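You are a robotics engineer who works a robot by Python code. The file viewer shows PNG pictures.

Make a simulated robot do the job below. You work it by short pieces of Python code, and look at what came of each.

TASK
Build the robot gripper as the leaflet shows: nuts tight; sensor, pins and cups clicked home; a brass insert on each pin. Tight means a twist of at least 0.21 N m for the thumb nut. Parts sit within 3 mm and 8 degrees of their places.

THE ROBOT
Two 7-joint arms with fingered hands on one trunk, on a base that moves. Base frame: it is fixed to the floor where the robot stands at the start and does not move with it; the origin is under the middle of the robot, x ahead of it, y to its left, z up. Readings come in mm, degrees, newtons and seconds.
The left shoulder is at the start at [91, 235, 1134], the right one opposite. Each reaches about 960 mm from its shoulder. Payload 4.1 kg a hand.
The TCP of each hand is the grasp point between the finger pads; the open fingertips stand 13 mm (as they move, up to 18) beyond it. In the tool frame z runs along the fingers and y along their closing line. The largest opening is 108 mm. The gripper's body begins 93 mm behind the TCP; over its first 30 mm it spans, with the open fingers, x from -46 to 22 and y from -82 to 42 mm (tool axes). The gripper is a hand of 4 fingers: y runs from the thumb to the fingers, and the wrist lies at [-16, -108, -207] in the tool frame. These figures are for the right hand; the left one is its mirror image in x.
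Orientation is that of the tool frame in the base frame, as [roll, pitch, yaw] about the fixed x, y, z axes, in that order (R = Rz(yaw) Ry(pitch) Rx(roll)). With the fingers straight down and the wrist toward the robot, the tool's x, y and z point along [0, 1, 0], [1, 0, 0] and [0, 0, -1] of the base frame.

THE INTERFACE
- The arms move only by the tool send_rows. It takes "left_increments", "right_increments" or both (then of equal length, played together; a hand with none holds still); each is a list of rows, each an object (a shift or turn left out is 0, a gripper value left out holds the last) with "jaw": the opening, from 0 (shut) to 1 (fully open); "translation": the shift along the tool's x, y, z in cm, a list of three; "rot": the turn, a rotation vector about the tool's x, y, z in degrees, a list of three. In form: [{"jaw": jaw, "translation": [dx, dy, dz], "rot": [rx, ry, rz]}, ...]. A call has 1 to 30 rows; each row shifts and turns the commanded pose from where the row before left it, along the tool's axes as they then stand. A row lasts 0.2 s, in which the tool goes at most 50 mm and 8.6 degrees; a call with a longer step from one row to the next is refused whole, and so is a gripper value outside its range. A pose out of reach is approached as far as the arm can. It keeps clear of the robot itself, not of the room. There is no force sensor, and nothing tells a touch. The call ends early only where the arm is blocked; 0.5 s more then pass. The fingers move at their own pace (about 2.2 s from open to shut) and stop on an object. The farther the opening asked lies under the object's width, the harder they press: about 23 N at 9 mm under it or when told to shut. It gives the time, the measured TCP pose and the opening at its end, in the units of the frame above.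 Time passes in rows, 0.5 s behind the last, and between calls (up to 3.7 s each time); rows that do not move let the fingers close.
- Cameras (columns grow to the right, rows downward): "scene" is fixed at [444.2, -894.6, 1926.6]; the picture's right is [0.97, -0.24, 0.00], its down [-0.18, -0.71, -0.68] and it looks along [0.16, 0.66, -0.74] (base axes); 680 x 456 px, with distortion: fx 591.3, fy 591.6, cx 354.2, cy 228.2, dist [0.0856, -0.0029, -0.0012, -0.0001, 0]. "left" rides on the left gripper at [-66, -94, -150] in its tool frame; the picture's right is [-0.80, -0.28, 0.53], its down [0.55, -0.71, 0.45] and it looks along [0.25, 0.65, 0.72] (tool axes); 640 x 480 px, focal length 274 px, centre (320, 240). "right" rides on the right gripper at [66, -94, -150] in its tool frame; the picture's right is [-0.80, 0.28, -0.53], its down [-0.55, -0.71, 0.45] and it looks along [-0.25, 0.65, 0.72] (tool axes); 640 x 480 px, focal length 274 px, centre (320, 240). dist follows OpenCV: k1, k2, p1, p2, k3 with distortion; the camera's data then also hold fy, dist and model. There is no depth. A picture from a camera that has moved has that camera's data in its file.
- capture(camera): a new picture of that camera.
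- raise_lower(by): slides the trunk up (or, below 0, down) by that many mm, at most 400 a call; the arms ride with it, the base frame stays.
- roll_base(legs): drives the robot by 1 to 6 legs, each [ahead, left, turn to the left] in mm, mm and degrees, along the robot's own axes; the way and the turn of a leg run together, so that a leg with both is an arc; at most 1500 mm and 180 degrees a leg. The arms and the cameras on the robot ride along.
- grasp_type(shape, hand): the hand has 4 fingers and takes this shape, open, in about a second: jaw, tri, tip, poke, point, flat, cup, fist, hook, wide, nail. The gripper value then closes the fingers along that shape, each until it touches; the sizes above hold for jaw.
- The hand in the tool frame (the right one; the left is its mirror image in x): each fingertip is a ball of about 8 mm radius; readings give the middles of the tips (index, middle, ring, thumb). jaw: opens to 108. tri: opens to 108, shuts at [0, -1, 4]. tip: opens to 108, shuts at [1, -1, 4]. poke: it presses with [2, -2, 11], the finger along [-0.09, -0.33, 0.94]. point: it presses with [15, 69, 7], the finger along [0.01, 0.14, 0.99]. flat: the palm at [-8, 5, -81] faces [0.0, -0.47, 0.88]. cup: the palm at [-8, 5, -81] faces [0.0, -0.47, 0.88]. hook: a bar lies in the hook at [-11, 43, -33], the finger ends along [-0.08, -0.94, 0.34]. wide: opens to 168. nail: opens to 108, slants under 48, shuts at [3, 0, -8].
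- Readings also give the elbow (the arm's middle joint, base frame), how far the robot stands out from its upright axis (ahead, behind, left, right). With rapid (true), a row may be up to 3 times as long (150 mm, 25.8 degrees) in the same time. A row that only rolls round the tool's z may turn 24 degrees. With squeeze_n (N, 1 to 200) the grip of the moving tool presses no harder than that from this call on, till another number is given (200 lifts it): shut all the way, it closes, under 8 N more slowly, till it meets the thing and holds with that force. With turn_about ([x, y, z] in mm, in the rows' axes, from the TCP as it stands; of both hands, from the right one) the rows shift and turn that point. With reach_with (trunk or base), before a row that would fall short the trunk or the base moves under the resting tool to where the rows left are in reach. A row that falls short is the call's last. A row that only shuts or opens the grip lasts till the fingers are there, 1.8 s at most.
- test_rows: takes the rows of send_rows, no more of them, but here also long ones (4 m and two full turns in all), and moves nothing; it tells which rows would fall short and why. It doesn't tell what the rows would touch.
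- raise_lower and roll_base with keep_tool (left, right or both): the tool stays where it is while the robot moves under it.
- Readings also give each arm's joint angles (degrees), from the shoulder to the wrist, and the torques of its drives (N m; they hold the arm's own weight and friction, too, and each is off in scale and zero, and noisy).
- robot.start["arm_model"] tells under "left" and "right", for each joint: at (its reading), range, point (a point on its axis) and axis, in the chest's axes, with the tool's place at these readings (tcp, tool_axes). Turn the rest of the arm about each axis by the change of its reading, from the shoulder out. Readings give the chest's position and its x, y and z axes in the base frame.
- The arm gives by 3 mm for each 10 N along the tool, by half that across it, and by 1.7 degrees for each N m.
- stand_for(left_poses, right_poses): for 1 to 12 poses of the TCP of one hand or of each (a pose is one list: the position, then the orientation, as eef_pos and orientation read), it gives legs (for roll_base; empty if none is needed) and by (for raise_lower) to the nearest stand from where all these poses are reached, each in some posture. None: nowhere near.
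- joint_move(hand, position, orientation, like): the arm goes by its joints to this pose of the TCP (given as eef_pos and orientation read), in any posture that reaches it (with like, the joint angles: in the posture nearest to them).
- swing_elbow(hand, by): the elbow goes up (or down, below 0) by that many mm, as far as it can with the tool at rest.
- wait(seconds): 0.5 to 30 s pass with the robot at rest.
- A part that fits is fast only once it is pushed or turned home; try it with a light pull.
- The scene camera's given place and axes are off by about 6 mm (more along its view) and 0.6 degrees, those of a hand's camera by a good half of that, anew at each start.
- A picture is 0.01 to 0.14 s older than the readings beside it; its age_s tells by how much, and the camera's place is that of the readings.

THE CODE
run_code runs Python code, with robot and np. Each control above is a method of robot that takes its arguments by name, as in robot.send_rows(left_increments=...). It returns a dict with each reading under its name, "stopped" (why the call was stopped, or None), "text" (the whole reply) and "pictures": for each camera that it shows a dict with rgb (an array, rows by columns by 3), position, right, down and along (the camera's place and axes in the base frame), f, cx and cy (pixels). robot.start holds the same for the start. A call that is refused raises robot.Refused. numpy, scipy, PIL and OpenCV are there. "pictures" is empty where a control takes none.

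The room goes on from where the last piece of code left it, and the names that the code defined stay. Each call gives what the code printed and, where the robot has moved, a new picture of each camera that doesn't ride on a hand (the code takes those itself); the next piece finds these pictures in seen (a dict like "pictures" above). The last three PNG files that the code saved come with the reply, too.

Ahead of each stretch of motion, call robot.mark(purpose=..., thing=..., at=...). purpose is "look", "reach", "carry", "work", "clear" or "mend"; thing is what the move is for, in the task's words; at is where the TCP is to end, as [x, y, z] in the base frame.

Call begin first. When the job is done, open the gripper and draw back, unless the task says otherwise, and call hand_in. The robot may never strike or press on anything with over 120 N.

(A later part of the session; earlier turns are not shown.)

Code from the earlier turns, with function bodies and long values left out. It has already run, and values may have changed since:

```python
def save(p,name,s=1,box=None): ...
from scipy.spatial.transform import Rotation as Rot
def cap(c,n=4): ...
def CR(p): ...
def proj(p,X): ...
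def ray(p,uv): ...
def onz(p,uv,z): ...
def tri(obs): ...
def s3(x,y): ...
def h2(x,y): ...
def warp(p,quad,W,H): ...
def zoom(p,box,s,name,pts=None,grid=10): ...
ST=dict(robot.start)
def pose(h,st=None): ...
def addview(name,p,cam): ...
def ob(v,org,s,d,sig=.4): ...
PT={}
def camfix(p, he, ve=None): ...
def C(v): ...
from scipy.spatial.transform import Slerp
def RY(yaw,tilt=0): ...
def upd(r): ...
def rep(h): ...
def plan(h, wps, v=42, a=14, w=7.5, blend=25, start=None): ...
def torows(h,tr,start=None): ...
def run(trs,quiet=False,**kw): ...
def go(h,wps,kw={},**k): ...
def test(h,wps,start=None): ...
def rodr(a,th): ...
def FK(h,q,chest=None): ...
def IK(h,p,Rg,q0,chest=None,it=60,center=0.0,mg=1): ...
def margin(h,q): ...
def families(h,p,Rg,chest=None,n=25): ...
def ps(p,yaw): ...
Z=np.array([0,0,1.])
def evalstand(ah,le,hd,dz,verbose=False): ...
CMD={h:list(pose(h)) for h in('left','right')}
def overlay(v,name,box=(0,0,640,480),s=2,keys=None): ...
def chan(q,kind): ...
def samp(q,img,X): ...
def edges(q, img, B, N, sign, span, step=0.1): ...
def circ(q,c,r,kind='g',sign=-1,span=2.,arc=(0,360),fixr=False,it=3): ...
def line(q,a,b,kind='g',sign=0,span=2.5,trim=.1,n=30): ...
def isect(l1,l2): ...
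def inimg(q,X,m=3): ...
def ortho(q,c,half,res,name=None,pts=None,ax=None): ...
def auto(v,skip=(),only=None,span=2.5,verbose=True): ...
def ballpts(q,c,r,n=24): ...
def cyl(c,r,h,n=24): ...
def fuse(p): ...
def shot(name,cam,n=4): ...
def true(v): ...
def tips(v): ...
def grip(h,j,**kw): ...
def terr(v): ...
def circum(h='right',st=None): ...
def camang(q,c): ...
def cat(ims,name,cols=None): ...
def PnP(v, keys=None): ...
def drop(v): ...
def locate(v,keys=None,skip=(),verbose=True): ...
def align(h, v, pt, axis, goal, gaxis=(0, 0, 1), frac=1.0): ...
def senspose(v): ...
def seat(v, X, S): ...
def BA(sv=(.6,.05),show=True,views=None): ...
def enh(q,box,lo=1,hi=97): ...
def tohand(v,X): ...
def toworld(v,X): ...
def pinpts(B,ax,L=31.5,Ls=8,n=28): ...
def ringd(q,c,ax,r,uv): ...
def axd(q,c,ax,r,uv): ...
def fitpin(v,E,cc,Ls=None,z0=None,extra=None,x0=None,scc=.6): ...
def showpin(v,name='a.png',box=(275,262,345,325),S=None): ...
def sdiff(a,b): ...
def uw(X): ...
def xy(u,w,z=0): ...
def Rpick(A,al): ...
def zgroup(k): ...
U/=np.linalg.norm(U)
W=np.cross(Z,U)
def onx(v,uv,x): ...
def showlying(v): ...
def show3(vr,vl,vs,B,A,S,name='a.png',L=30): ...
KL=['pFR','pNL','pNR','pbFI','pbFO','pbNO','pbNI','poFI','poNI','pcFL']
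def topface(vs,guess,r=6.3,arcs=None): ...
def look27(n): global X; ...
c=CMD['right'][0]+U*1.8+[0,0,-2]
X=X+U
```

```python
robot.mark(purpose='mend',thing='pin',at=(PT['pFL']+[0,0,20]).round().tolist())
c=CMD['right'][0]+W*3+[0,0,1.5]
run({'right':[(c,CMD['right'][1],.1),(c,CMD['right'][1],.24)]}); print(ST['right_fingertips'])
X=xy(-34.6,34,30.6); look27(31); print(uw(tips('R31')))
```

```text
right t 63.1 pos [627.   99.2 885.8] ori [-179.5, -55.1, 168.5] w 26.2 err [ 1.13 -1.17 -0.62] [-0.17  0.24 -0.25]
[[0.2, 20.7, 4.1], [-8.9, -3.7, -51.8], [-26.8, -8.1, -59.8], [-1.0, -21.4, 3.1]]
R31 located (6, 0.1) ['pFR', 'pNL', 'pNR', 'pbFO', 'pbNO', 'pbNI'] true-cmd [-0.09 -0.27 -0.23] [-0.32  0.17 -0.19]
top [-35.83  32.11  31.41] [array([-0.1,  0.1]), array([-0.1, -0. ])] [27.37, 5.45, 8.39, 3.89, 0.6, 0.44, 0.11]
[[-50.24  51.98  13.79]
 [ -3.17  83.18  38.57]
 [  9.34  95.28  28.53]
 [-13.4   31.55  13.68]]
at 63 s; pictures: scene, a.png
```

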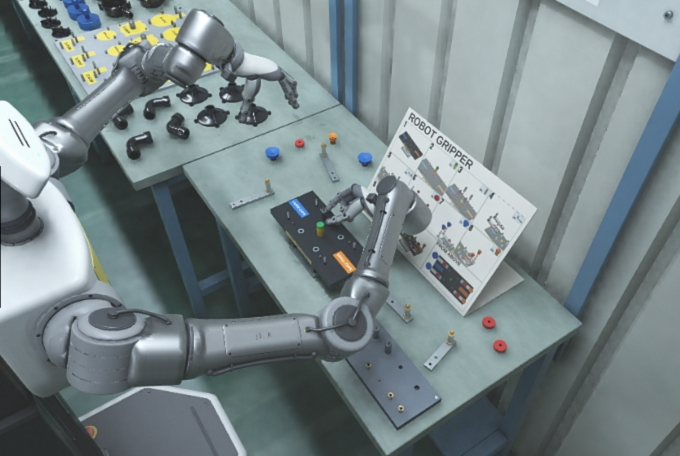

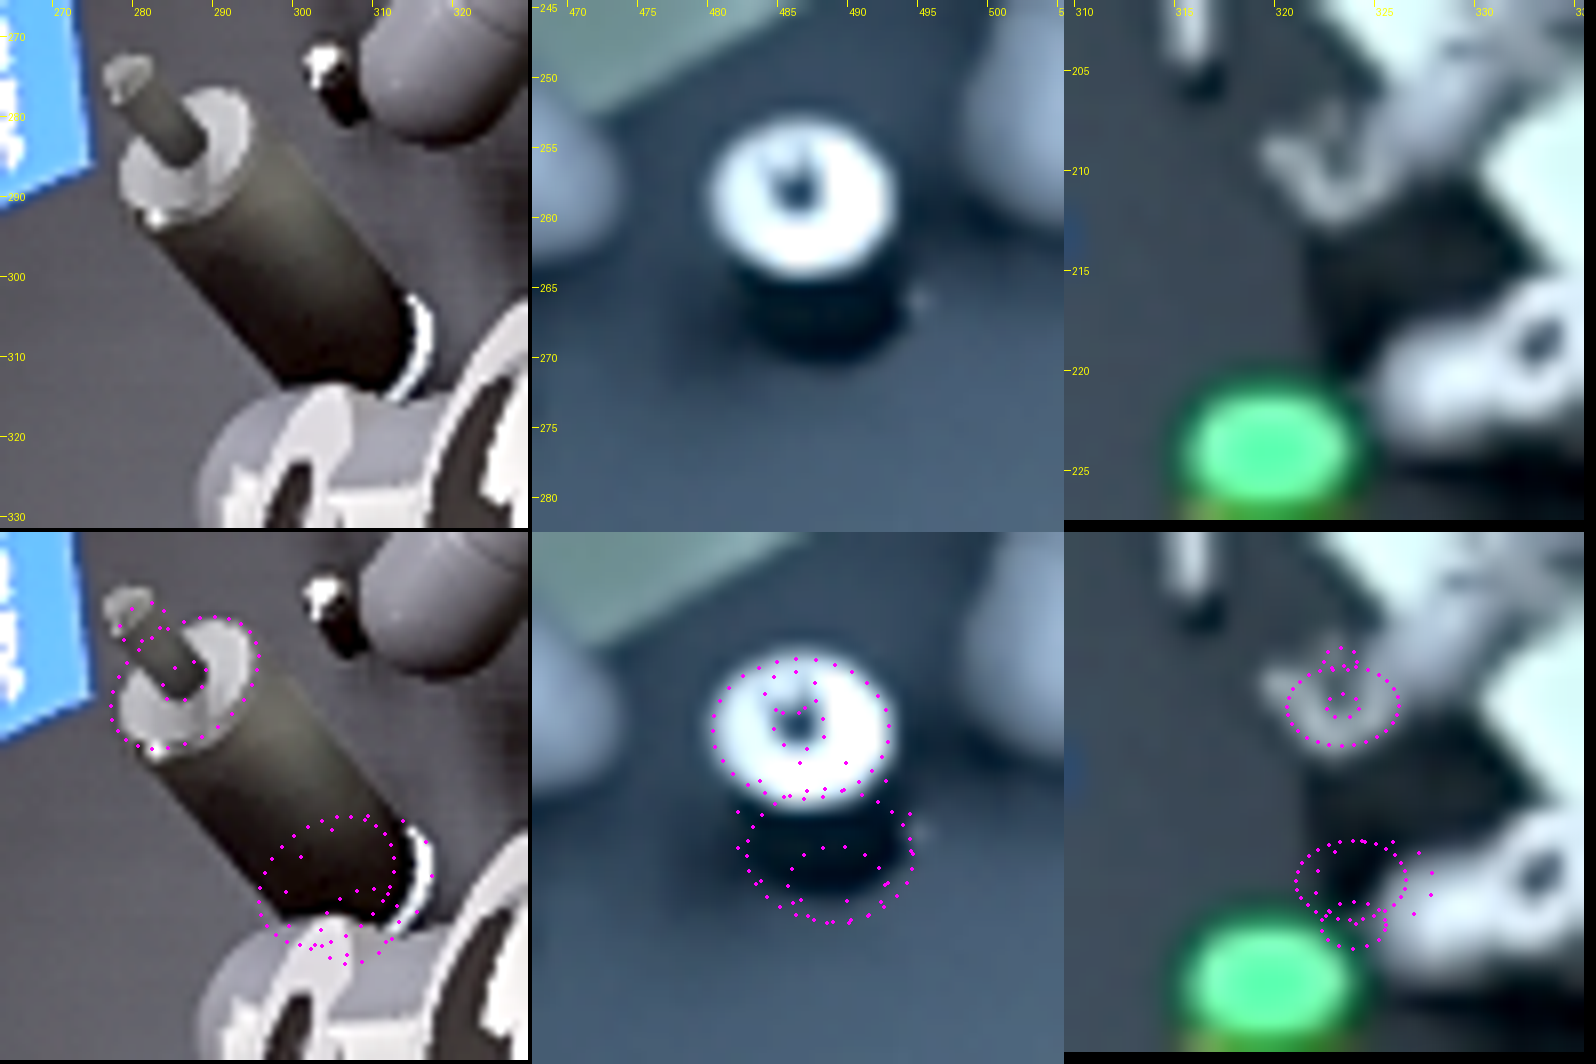

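```python
t,Rt=true('R31'); mid=t+Rt@[.8,-1,3.6]; goal=PT['pFL']+[0,0,19]-W*.6-U*.3; print(uw(mid))
go('right',[(CMD['right'][0]+goal-mid,)],v=5,a=4)
grip('right',0,squeeze_n=18); rep('right')
X=xy(-34.8,34,31); look27(32); print(uw(tips('R32')))
```

```text
[-31.62  40.84  14.72]
right t 64.0 pos [619.  100.5 892.1] ori [-179.5, -55.1, 168.5] w 26.3 err [ 0.64 -0.69  1.4 ] [-0.17  0.24 -0.25]
grip 8.8 [[5.8, 11.0, 4.0], [-9.1, -3.8, -55.5], [-26.5, -7.3, -65.1], [0.1, -12.3, 3.0]]
right t 65.5 pos [619.3  99.  890.3] ori [-179.4, -55.0, 168.4] w 8.8 err [ 0.94 -2.19 -0.4 ] [-0.25  0.16 -0.27]
R32 located (6, 0.08) ['pFR', 'pNL', 'pNR', 'pbFO', 'pbNO', 'pbNI'] true-cmd [ 1.2  -2.01 -1.41] [-0.48  0.15 -0.25]
top [-34.22  31.35  31.51] [array([-0.,  0.]), array([-0., -0.])] [27.57, 4.74, 8.8, 4.16, 0.96, 0.86, 0.2]
[[-44.85  38.16  21.57]
 [ -2.77  79.65  43.69]
 [  9.53  93.08  34.99]
 [-22.76  29.6   17.71]]
at 66 s; pictures: scene, a.png
```

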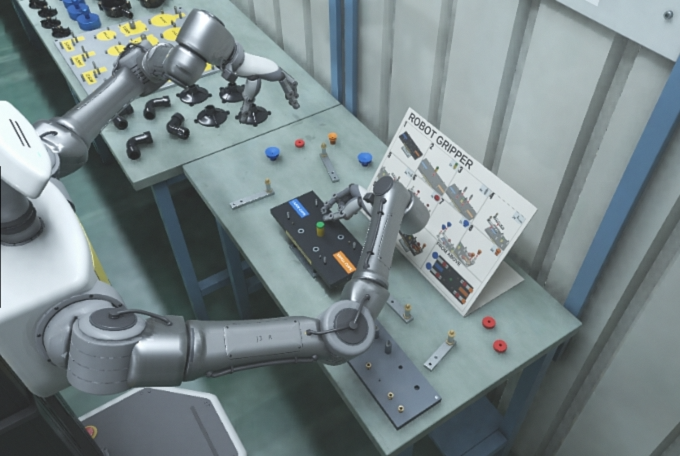

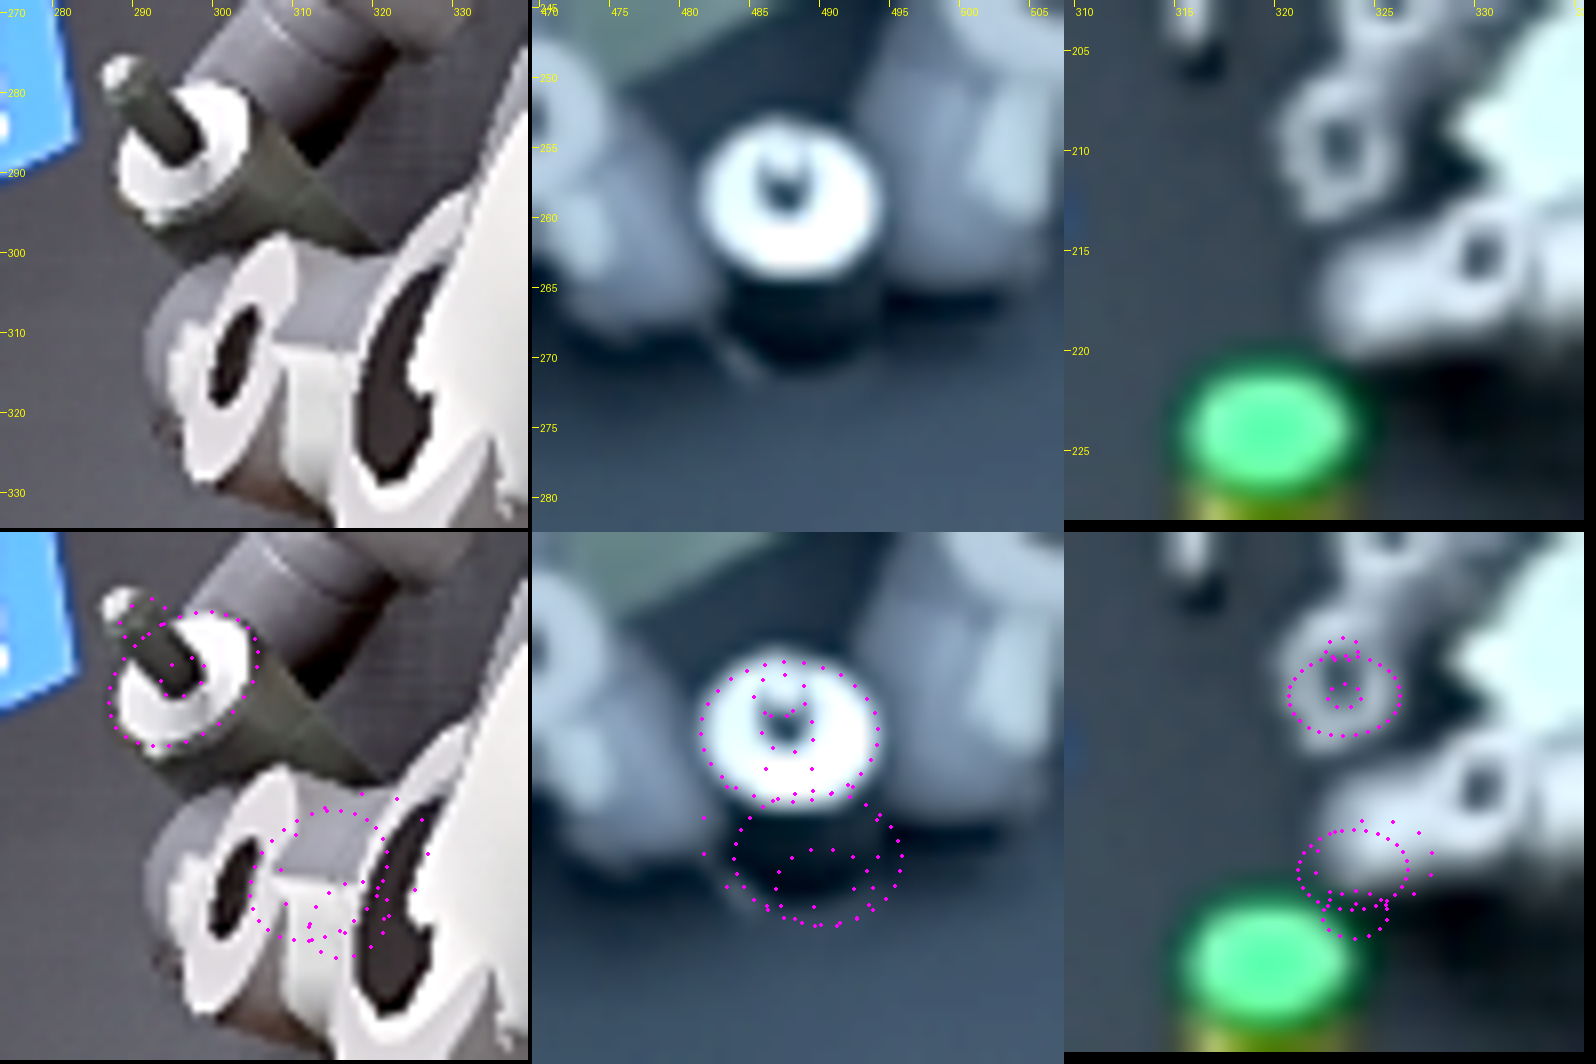

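```python
robot.mark(purpose='work',thing='pin',at=(PT['pFL']+[0,0,19]).round().tolist())
c=CMD['right'][0]+W*2.2+U*1.0
go('right',[(c+[0,0,-2],),(c+[0,0,-8.5],)],v=2.5,a=2,blend=2); print(ST['right_fingertips'])
X=xy(-34.6,34,30.5); look27(33); print(uw(tips('R33')))
```

```text
right t 67.0 pos [623.3  99.6 886.4] ori [-179.7, -55.1, 168.7] w 8.4 err [ 2.53 -1.4   4.2 ] [-0.06  0.22 -0.22]
[[5.0, 9.4, 3.9], [-9.4, -1.3, -64.3], [-27.1, -3.6, -71.4], [0.1, -12.3, 3.0]]
R33 located (6, 0.07) ['pFR', 'pNL', 'pNR', 'pbFO', 'pbNO', 'pbNI'] true-cmd [ 1.41 -0.45  4.66] [-0.21  0.3  -0.27]
top [-34.62  34.57  30.81] [array([-0.1,  0.1]), array([-0.1, -0. ])] [21.04, 3.97, 3.6, 2.34, -1.14, 0.16, -0.34]
[[-43.58  40.73  18.61]
 [ -1.36  90.23  45.83]
 [  8.91 102.65  35.37]
 [-23.16  32.53  15.23]]
at 67 s; pictures: scene, a.png
```

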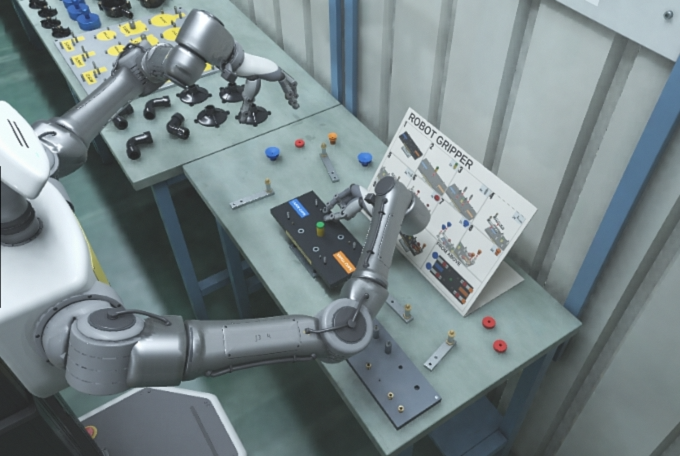

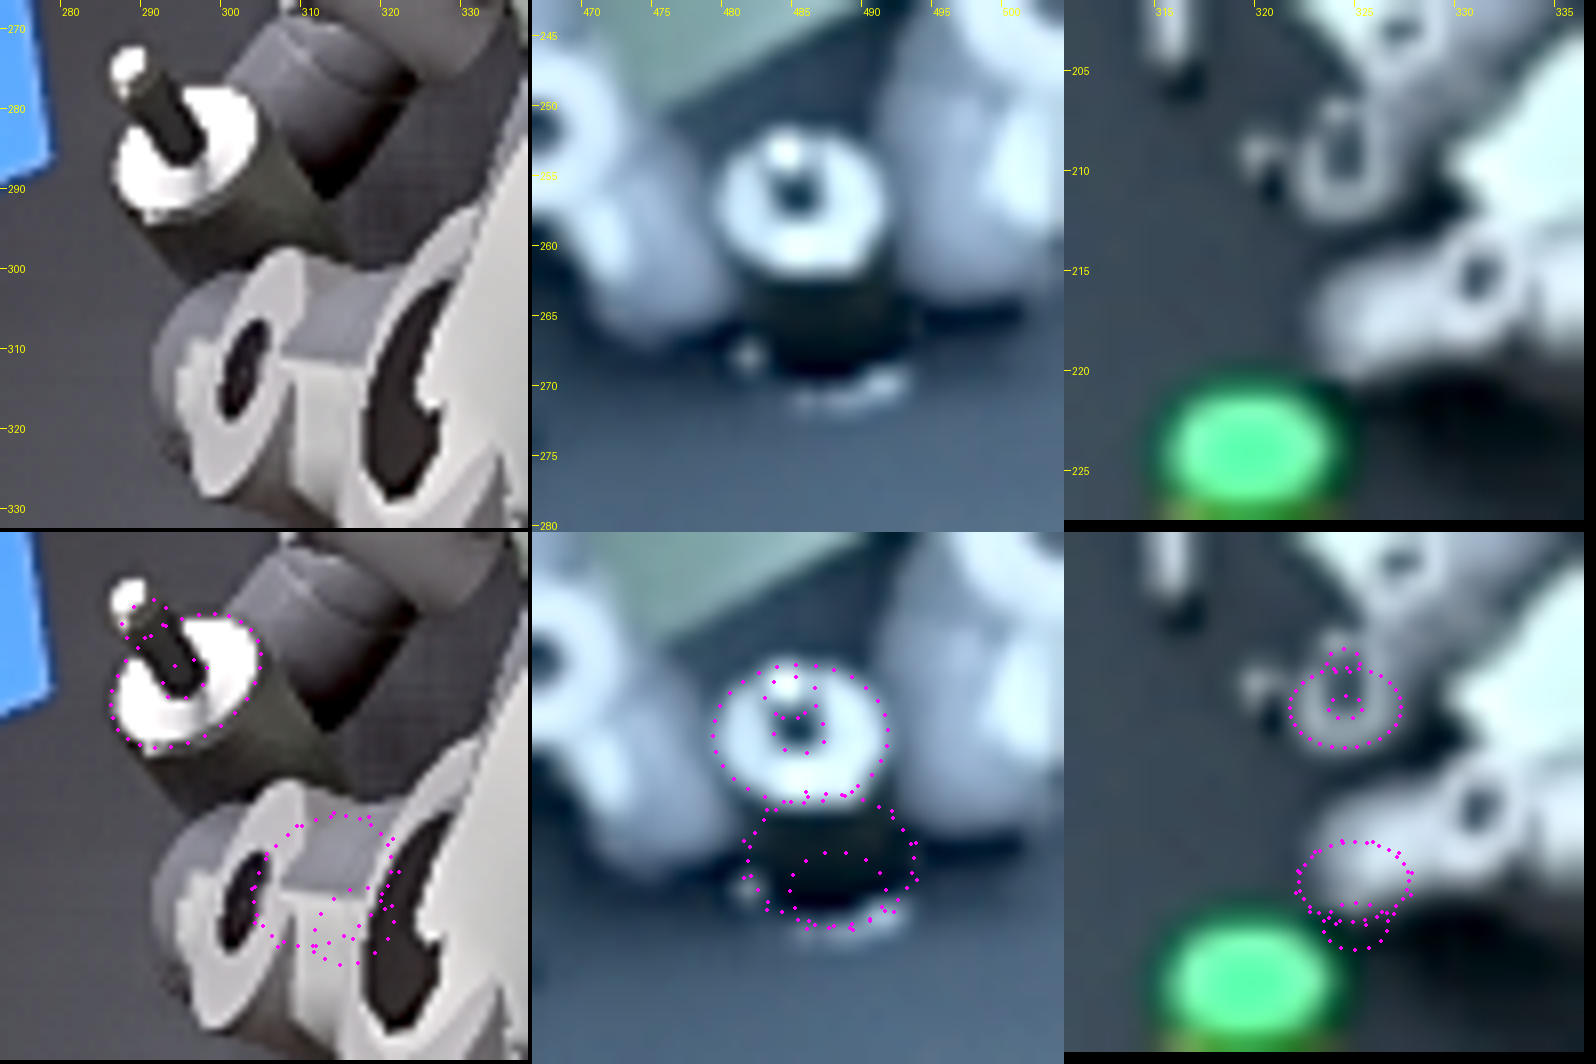

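```python
c=CMD['right'][0]
go('right',[(c+[0,0,9.5],)],v=4,a=4); print(ST['right_fingertips'])
look27(34); print(uw(tips('R34')))
```

```text
right t 67.9 pos [621.9  99.5 888.5] ori [-179.3, -54.9, 168.4] w 8.2 err [ 1.13 -1.5  -3.2 ] [-0.33  0.07 -0.19]
[[5.0, 9.4, 3.9], [-9.4, -1.3, -64.3], [-27.1, -3.6, -71.4], [0.2, -12.9, 3.3]]
R34 located (6, 0.07) ['pFR', 'pNL', 'pNR', 'pbFO', 'pbNO', 'pbNI'] true-cmd [ 0.72 -0.53 -2.95] [-0.53  0.08 -0.21]
top [-34.93  33.17  31.06] [array([-0.1,  0.1]), array([-0.1, -0. ])] [30.42, 5.64, 11.68, 5.08, 1.96, 1.18, 0.48]
[[-43.75  40.04  20.43]
 [ -1.76  89.54  48.  ]
 [  8.56 101.99  37.63]
 [-22.94  31.3   17.08]]
at 68 s; pictures: scene, a.png
```

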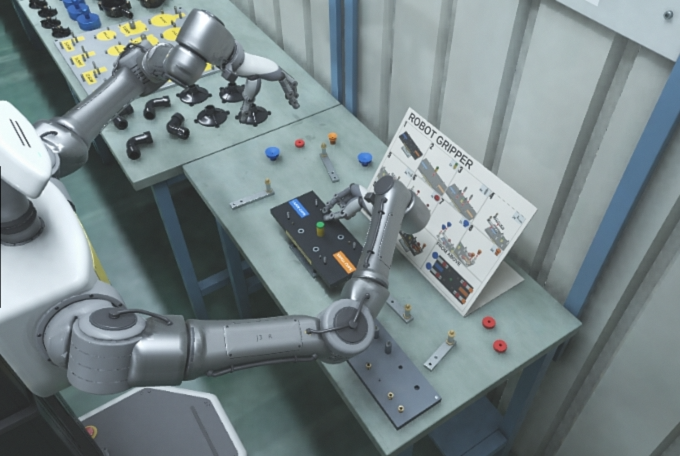

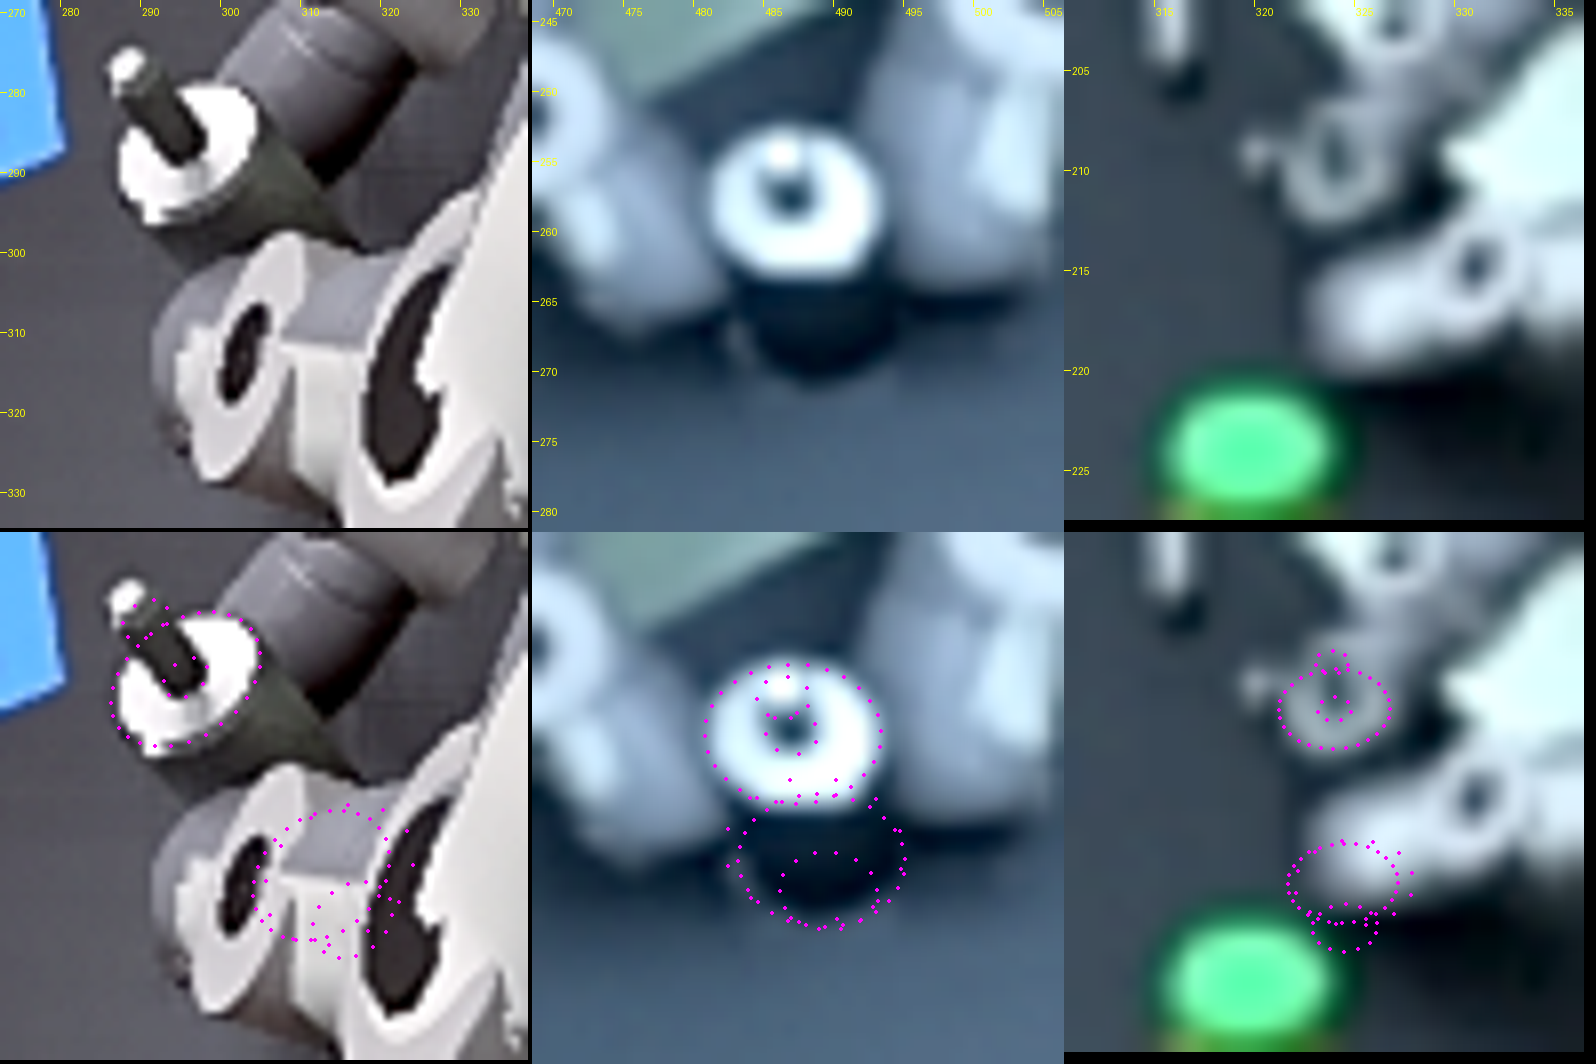

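```python
robot.mark(purpose='clear',thing='pin',at=(PT['pFL']+[20,0,70]).round().tolist())
c=CMD['right'][0]+[0,0,-3.5]+W*1.2; Rc=CMD['right'][1]
run({'right':[(c,Rc,0.),(c,Rc,0.)]},quiet=True); grip('right',.28)
TIPOFF=np.array([.8,-1,0])
def pingrasp(k): return np.r_[PT[k][:2],PT['pin3'][2]-11.5+3.5]-RY(110)@TIPOFF
G=pingrasp('pin3')
robot.mark(purpose='reach',thing='pin',at=G.round().tolist())
sl=Slerp([0,1],Rot.from_matrix(np.array([Rc,RY(110)])))
up=c-Rc[:,2]*25+[0,0,35]
tr=plan('right',[(up,Rc),(np.r_[(up*.45+G*.55)[:2],965],sl(.7).as_matrix()),(G+[0,0,75],RY(110)),(G+[0,0,26]-[.3,0,.3],)],blend=25)
print(len(tr),robot.test_rows(right_increments=torows('right',tr))['text'][:200])
run({'right':tr}); print(ST['right_fingertips'])
TRAYK=['i1','i2','i3','i4','pin1','pin2','nR1','pFR','poFI','poFO','poNO','poNI']
shot('R35','right',6); locate('R35',TRAYK); print(uw(true('R35')[0]),uw(G))
shot('L35','left',8); locate('L35',KL,verbose=False)
f=circ(C('L35'),xy(-34.6,34.6,30.8),6.3); print('FL top',uw(f[0]))
box=(200,200,400,400); q=C('R35'); zoom(enh(q,box),box,5,'a.png',proj(q,np.r_[pinpts(PT['pin3']-[0,0,31],Z,L=31),ballpts(q,tips('R35')[0],7.6),ballpts(q,tips('R35')[3],7.6)]));
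```

```text
grip 31.3 [[0.6, 23.8, 5.5], [-9.9, -5.1, -52.3], [-26.9, -8.1, -60.5], [-1.7, -23.8, 2.6]]
17 every row is in reach
right fingertips at the last pose, as now bent (base frame): [[697.0, -254.0, 859.0], [675.0, -273.0, 916.0], [678.0, -290.0, 924.0], [654.0, -272.0, 861.0]]
right t 75.0 pos [ 676.2 -260.9  863.8] ori [-179.8, 0.1, 110.3] w 31.4 err [ 0.71  0.1  -0.6 ] [-0.16  0.15  0.3 ]
[[0.6, 23.8, 5.5], [-10.6, -3.9, -50.9], [-26.9, -8.1, -60.5], [-1.7, -23.8, 2.6]]
R35 located (6, 0.1) ['i1', 'i2', 'i3', 'i4', 'poFO', 'poNO'] true-cmd [0.96 0.14 0.07] [-0.19  0.12  0.2 ]
[325.74 -31.79  -5.59] [325.64 -32.46 -31.36]
FL top [-34.27  33.92  30.8 ]
at 75 s; pictures: scene, a.png
```

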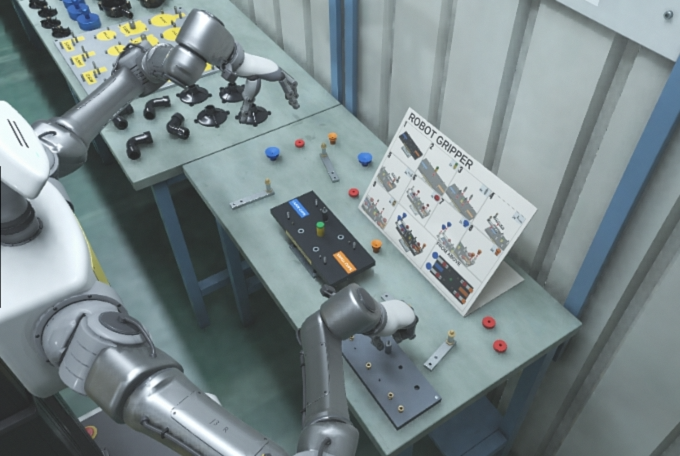

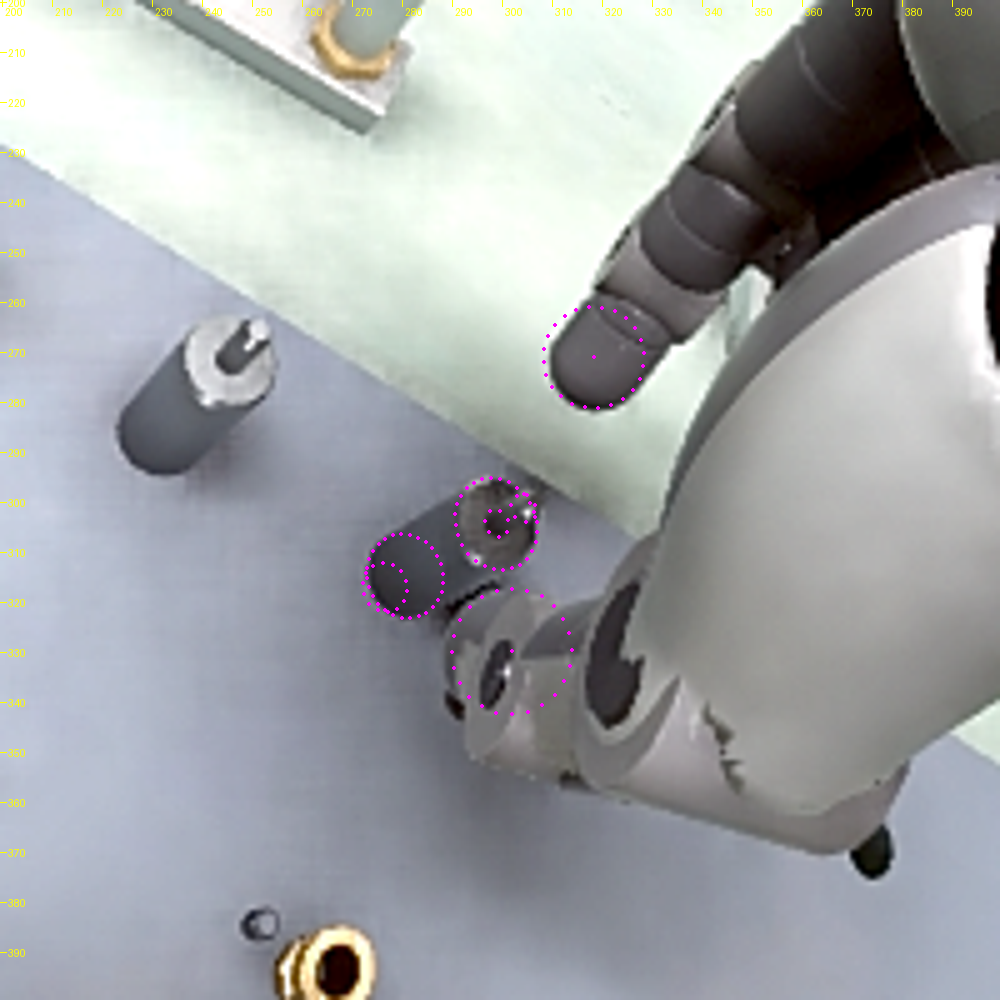

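```python
def descend(h,v,G,**k):
    c=G-terr(v); c0=CMD[h][0]
    return go(h,[(np.r_[c[:2],c0[2]-min(8,(c0[2]-c[2])/2)],),(c,)],**{**dict(v=12,a=8,blend=4),**k})
descend('right','R35',G)
shot('R36','right',6); locate('R36',TRAYK); off=tohand('R36',PT['pin3']); print('pin top in hand',off)
if abs(off[0]-TIPOFF[0])<.7:
    grip('right',0,squeeze_n=9); shot('R37','right',6); locate('R37',TRAYK)
    box=(280,265,345,325)
    cat([zoom(enh(C(v),box),box,10,None,proj(C(v),pinpts(PT['pin3']-[0,0,31],Z,L=31))) for v in('R36','R37')],'a.png')
```

```text
right t 76.1 pos [ 676.9 -260.9  838.7] ori [-179.8, 0.1, 110.3] w 31.4 err [2.07 0.24 0.06] [-0.16  0.15  0.3 ]
R36 located (5, 0.09) ['i1', 'i2', 'i3', 'i4', 'poFO'] true-cmd [0.97 0.9  0.1 ] [-0.19  0.17  0.22]
pin top in hand [ 0.08 -1.3  -7.96]
at 76 s; pictures: scene
```

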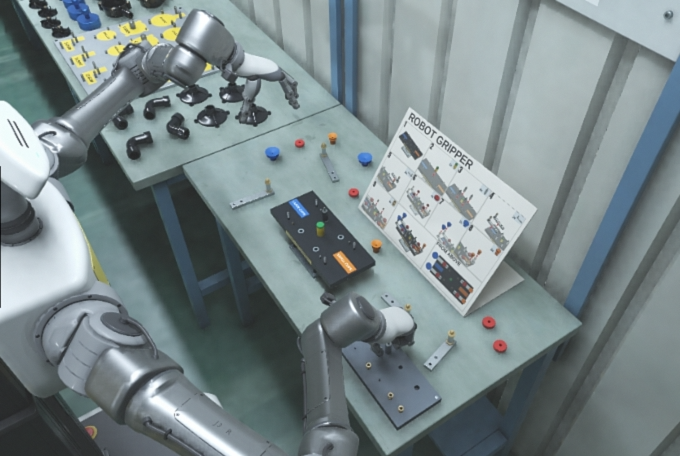

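```python
grip('right',0,squeeze_n=9); shot('R37','right',6); locate('R37',TRAYK)
held=dict(b=tohand('R37',PT['pin3']-[0,0,30.8]),a=np.array([0,0,-1.]))
robot.mark(purpose='carry',thing='pin',at=(PT['pFR']+[0,0,23]).round().tolist())
T=np.array(ST['right_fingertips'])
if abs(T[0,0]-T[3,0])<3.5 and ST['right_width']>5:
    go('right',[(CMD['right'][0]+[0,0,22],)],v=8,a=8); print(ST['right_fingertips'])
    shot('R38','right',8); locate('R38',TRAYK)
box=(280,265,345,325)
cat([zoom(enh(C(v),box),box,8,None,proj(C(v),pinpts(toworld(v,held['b']),Z,L=30.8))) for v in('R36','R37','R38')]+[zoom(enh(C(v),box),box,8,None) for v in('R36','R37','R38')],'a.png',3)
```

```text
grip 10.4 [[0.4, 11.2, 3.9], [-10.3, -4.1, -53.3], [-26.7, -7.7, -61.8], [-0.2, -14.5, 2.4]]
R37 located (6, 0.1) ['i1', 'i2', 'i3', 'i4', 'pin1', 'poFO'] true-cmd [ 0.95  0.69 -0.1 ] [-0.22  0.17  0.18]
right t 78.7 pos [ 674.7 -261.3  860.5] ori [-179.8, 0.1, 110.3] w 10.3 err [-0.13 -0.16 -0.14] [-0.16  0.15  0.3 ]
[[0.4, 11.2, 3.9], [-8.9, -3.8, -64.1], [-27.3, -3.9, -70.9], [-0.2, -14.5, 2.4]]
R38 located (8, 0.13) ['i1', 'i2', 'i3', 'i4', 'pin1', 'pin2', 'poFO', 'poNO'] true-cmd [ 1.05 -0.73 -0.23] [-0.24  0.13  0.2 ]
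at 79 s; pictures: scene, a.png
```

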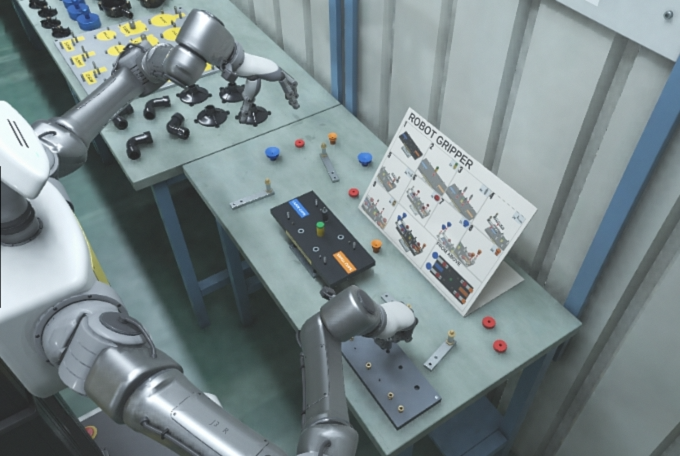

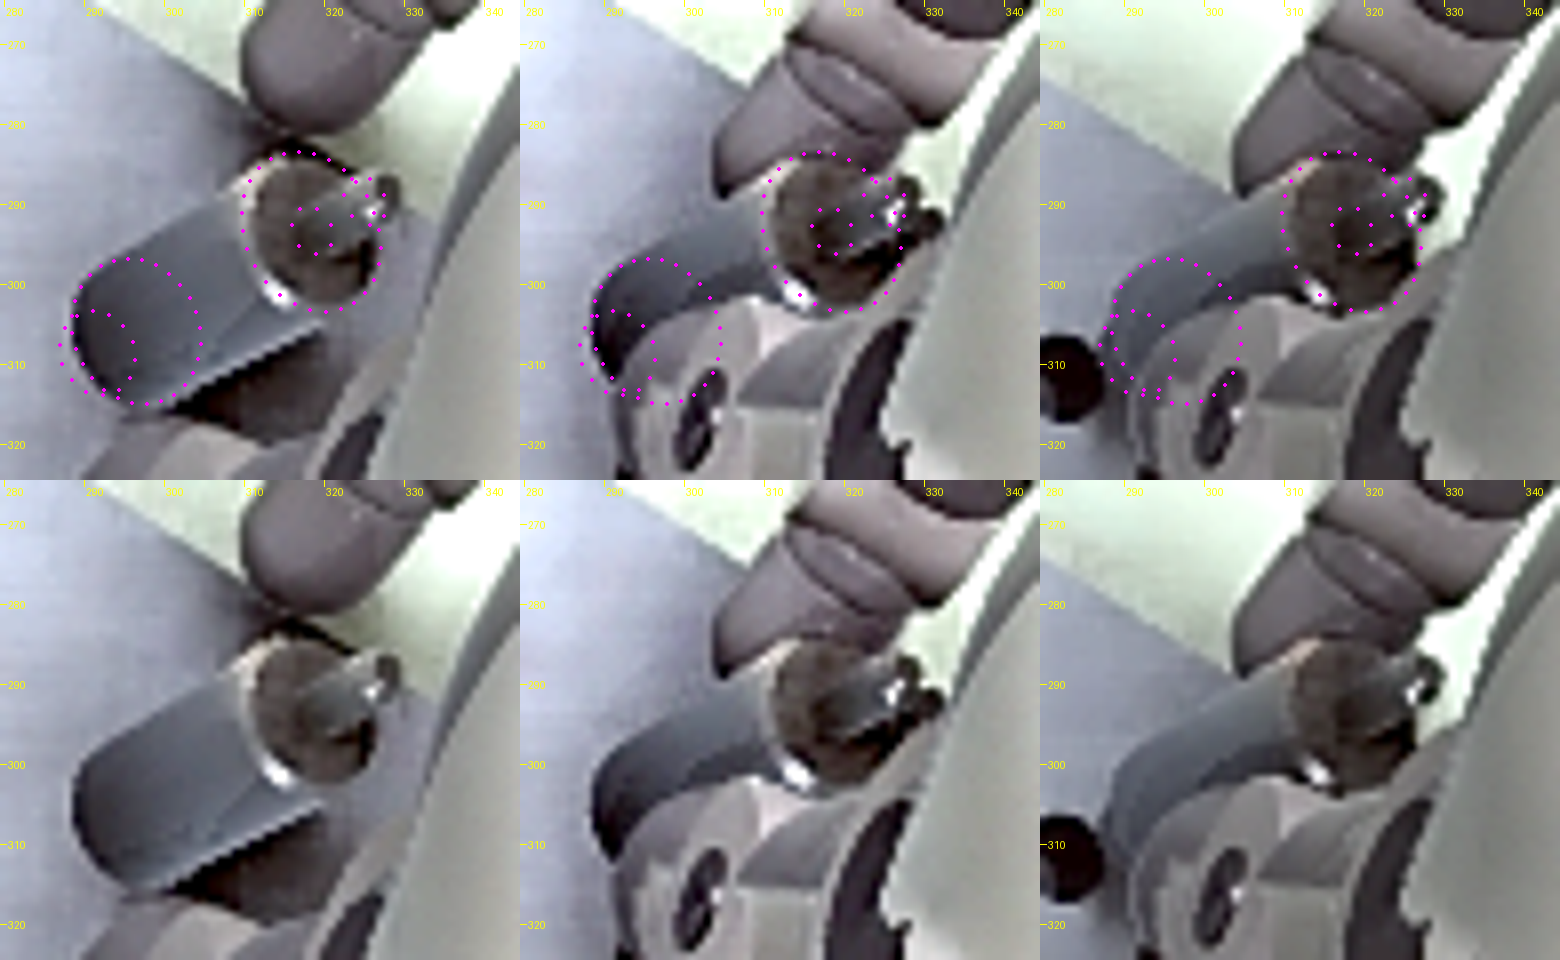

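```python
def carry_pin(vh,S):
    B=toworld(vh,held['b']); t,Rt=true(vh); Rc=CMD['right'][1]
    c=S+[0,0,13]-(B-t)-np.array([.4,.3,.3]); c0=CMD['right'][0]
    return go('right',[(c0+[0,0,42],),(np.r_[(c0*.55+c*.45)[:2],962],),(np.r_[c[:2],962],),(c,)],blend=30)
carry_pin('R38',PT['pFR']); print(ST['right_fingertips'])
KP=['pNL','pNR','pFR','nL1','pbFI','pbFO','pbNO','pbNI','poNO','poNI']
shot('R39','right',8); locate('R39',KP,skip=('pFR',))
def pinview(v,S,ref=None,name='a.png'):
    B=toworld(v,held['b']);A=true(v)[1]@held['a']; box=(275,270,340,330); q=enh(C(v),box,1,95); print('tip-socket (u,w,z)',uw(B-8*A)-uw(S))
    cat([zoom(q,box,9,None),zoom(q,box,9,None,proj(q,np.r_[pinpts(B,A,L=30.8),cyl(S,4.25,0,10)]))],name); return B,A
B,A=pinview('R39',PT['pFR']); overlay('R39','b.png',(0,100,480,480),2);
```

```text
right t 82.4 pos [640.7  34.9 906.7] ori [-179.8, 0.2, 110.3] w 10.4 err [ 0.77 -0.27  1.3 ] [-0.26  0.12  0.3 ]
[[0.4, 11.2, 3.9], [-8.9, -3.8, -64.1], [-27.3, -3.9, -70.9], [-0.2, -14.5, 2.4]]
R39 located (7, 0.16) ['pNL', 'pNR', 'nL1', 'poNO', 'poNI', 'pbFI', 'pbNI'] true-cmd [ 0.73 -1.46 -0.37] [-0.26  0.04  0.21]
tip-socket (u,w,z) [ 1.82 -0.28  4.33]
at 82 s; pictures: scene, a.png, b.png
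```

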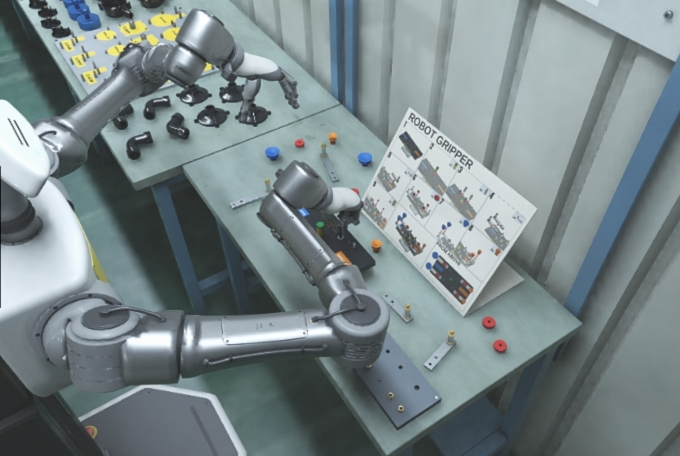

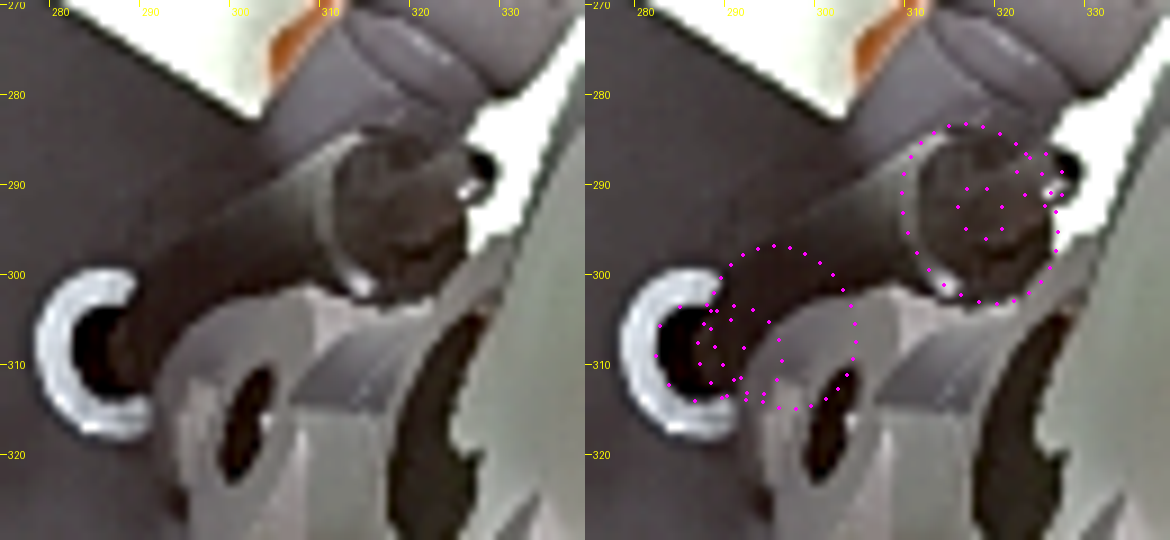

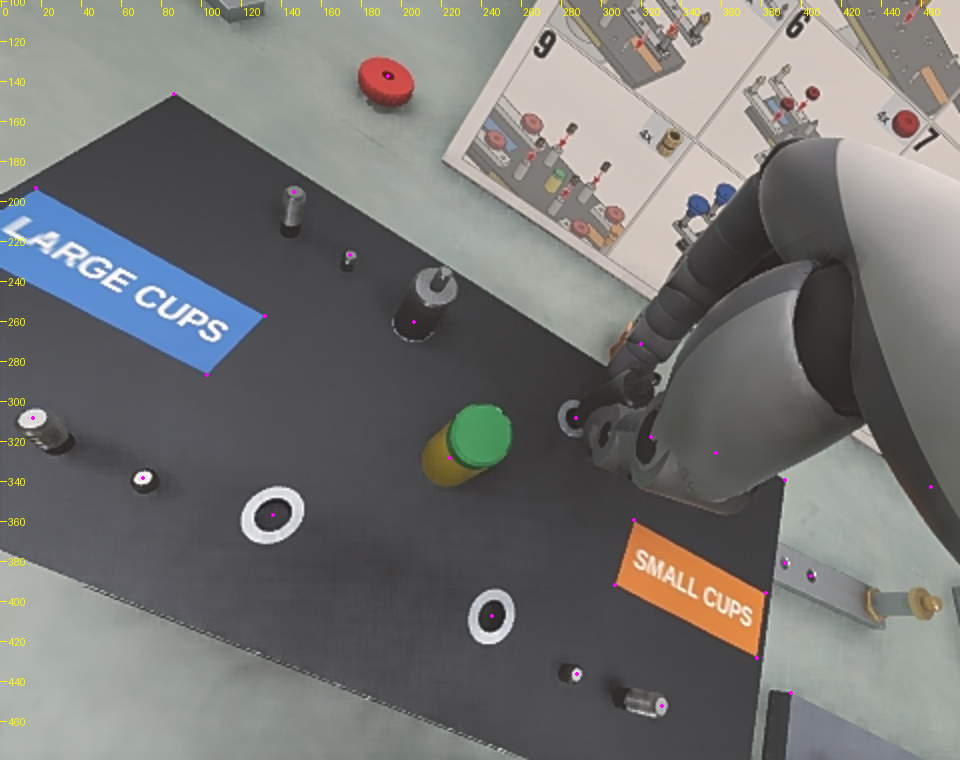

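```python
NV=[40]
def snap(h,keys,skip=(),n=5,verbose=True):
    v='%s%d'%(h[0].upper(),NV[0]); NV[0]+=1; shot(v,h,n); locate(v,keys,skip=skip,verbose=verbose); return v
def shift(h,d,**k): return go(h,[(CMD[h][0]+d,)],**{**dict(v=3,a=3),**k})
S=PT['pFR']
shift('right',S+[0,0,.8]-(B-8*A))
v=snap('right',KP,('pFR',)); B,A=pinview(v,S)
```

```text
right t 83.2 pos [640.6  35.7 901.7] ori [-179.8, 0.2, 110.3] w 10.4 err [ 1.03 -1.27 -0.18] [-0.26  0.12  0.3 ]
R40 located (7, 0.14) ['pNL', 'pNR', 'nL1', 'poNO', 'poNI', 'pbFI', 'pbNI'] true-cmd [ 1.21 -0.7  -0.4 ] [-0.24  0.04  0.21]
tip-socket (u,w,z) [-0.56  0.72  0.77]
at 83 s; pictures: scene, a.png
```

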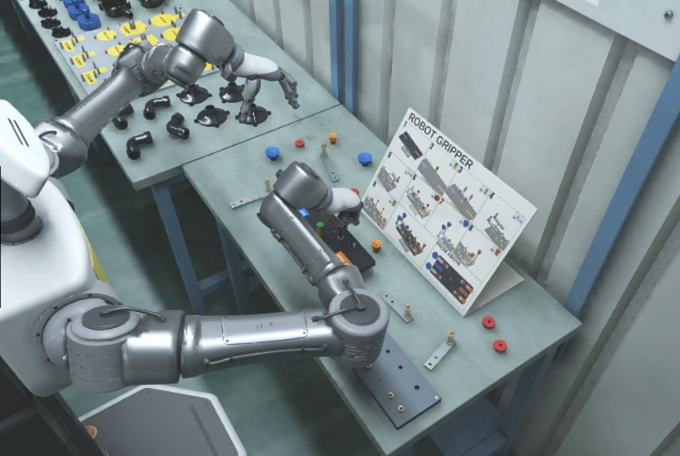

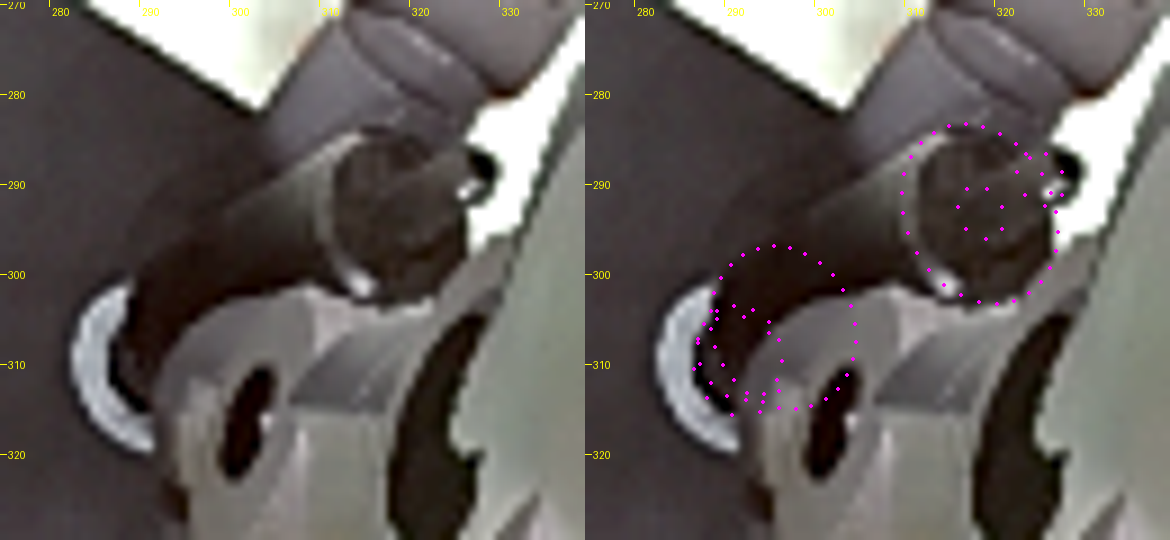

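```python
robot.mark(purpose='work',thing='pin',at=(S+[0,0,23]).round().tolist())
d=(S-(B-8*A))*[.75,.75,0]; c=CMD['right'][0]+d; Rc=CMD['right'][1]
run({'right':[(c+[0,0,-.4],Rc,0.),(c+[0,0,-2.5],Rc,0.),(c+[0,0,-5],Rc,0.),(c+[0,0,-7.5],Rc,0.),(c+[0,0,-10],Rc,0.)]},squeeze_n=14); print(ST['right_fingertips'],ST['right_joint torques'])
v=snap('right',KP,('pFR',)); B,A=pinview(v,S)
```

```text
right t 84.5 pos [640.9  37.5 895.3] ori [179.9, 0.2, 110.3] w 8.4 err [1.69 1.1  3.42] [-0.15 -0.16  0.3 ]
[[4.7, 10.7, 5.8], [-8.9, -3.8, -64.1], [-27.3, -3.9, -70.9], [-0.3, -12.7, 2.7]] [17.72, 3.99, 6.0, 0.68, 0.0, 0.17, 0.08]
R41 located (7, 0.16) ['pNL', 'pNR', 'nL1', 'poNO', 'poNI', 'pbFI', 'pbNI'] true-cmd [ 0.96 -0.23  3.82] [-0.19 -0.24  0.21]
tip-socket (u,w,z) [-0.64  0.25 -5.01]
at 84 s; pictures: scene, a.png
```

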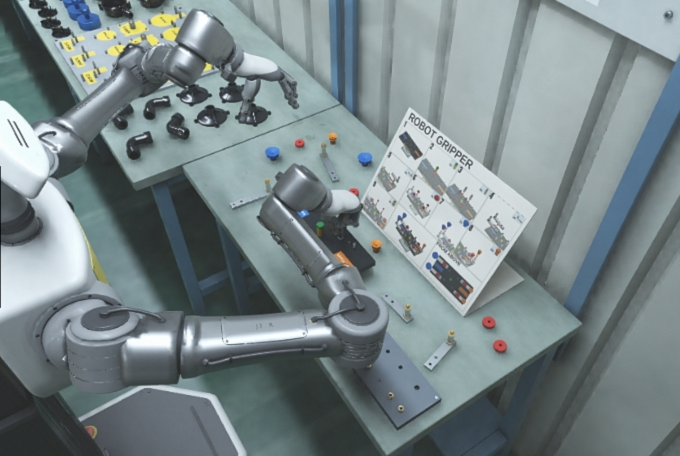

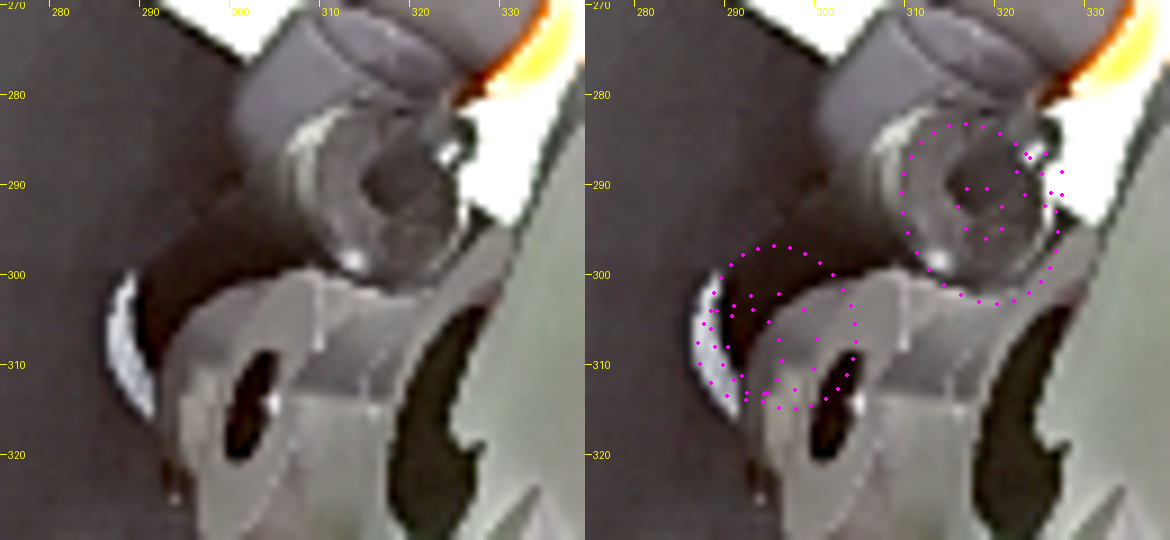

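```python
shift('right',U*1.5+[0,0,-5],v=2.5); print(ST['right_fingertips'],ST['right_joint torques'])
v=snap('right',KP,('pFR',)); B,A=pinview(v,S)
def seatview(v,S,name='a.png'):
    box=(275,265,340,330); q=enh(C(v),box,1,95)
    cat([zoom(q,box,9,None),zoom(q,box,9,None,proj(q,pinpts(S,Z,L=30.8)))],name)
seatview(v,S)
```

```text
right t 85.5 pos [640.4  33.5 892.4] ori [179.9, 0.2, 110.3] w 9.0 err [ 0.68 -1.49  5.52] [-0.15 -0.16  0.3 ]
[[4.7, 10.7, 5.8], [-8.9, -3.8, -64.1], [-27.3, -3.9, -70.9], [-0.3, -12.7, 2.7]] [17.67, 4.69, 6.52, 0.95, -0.13, -0.04, 0.1]
R42 located (7, 0.17) ['pNL', 'pNR', 'nL1', 'poNO', 'poNI', 'pbFI', 'pbNI'] true-cmd [ 1.28 -0.33  4.24] [-0.14 -0.17  0.21]
tip-socket (u,w,z) [ 1.02  0.5  -9.59]
at 85 s; pictures: scene, a.png
```

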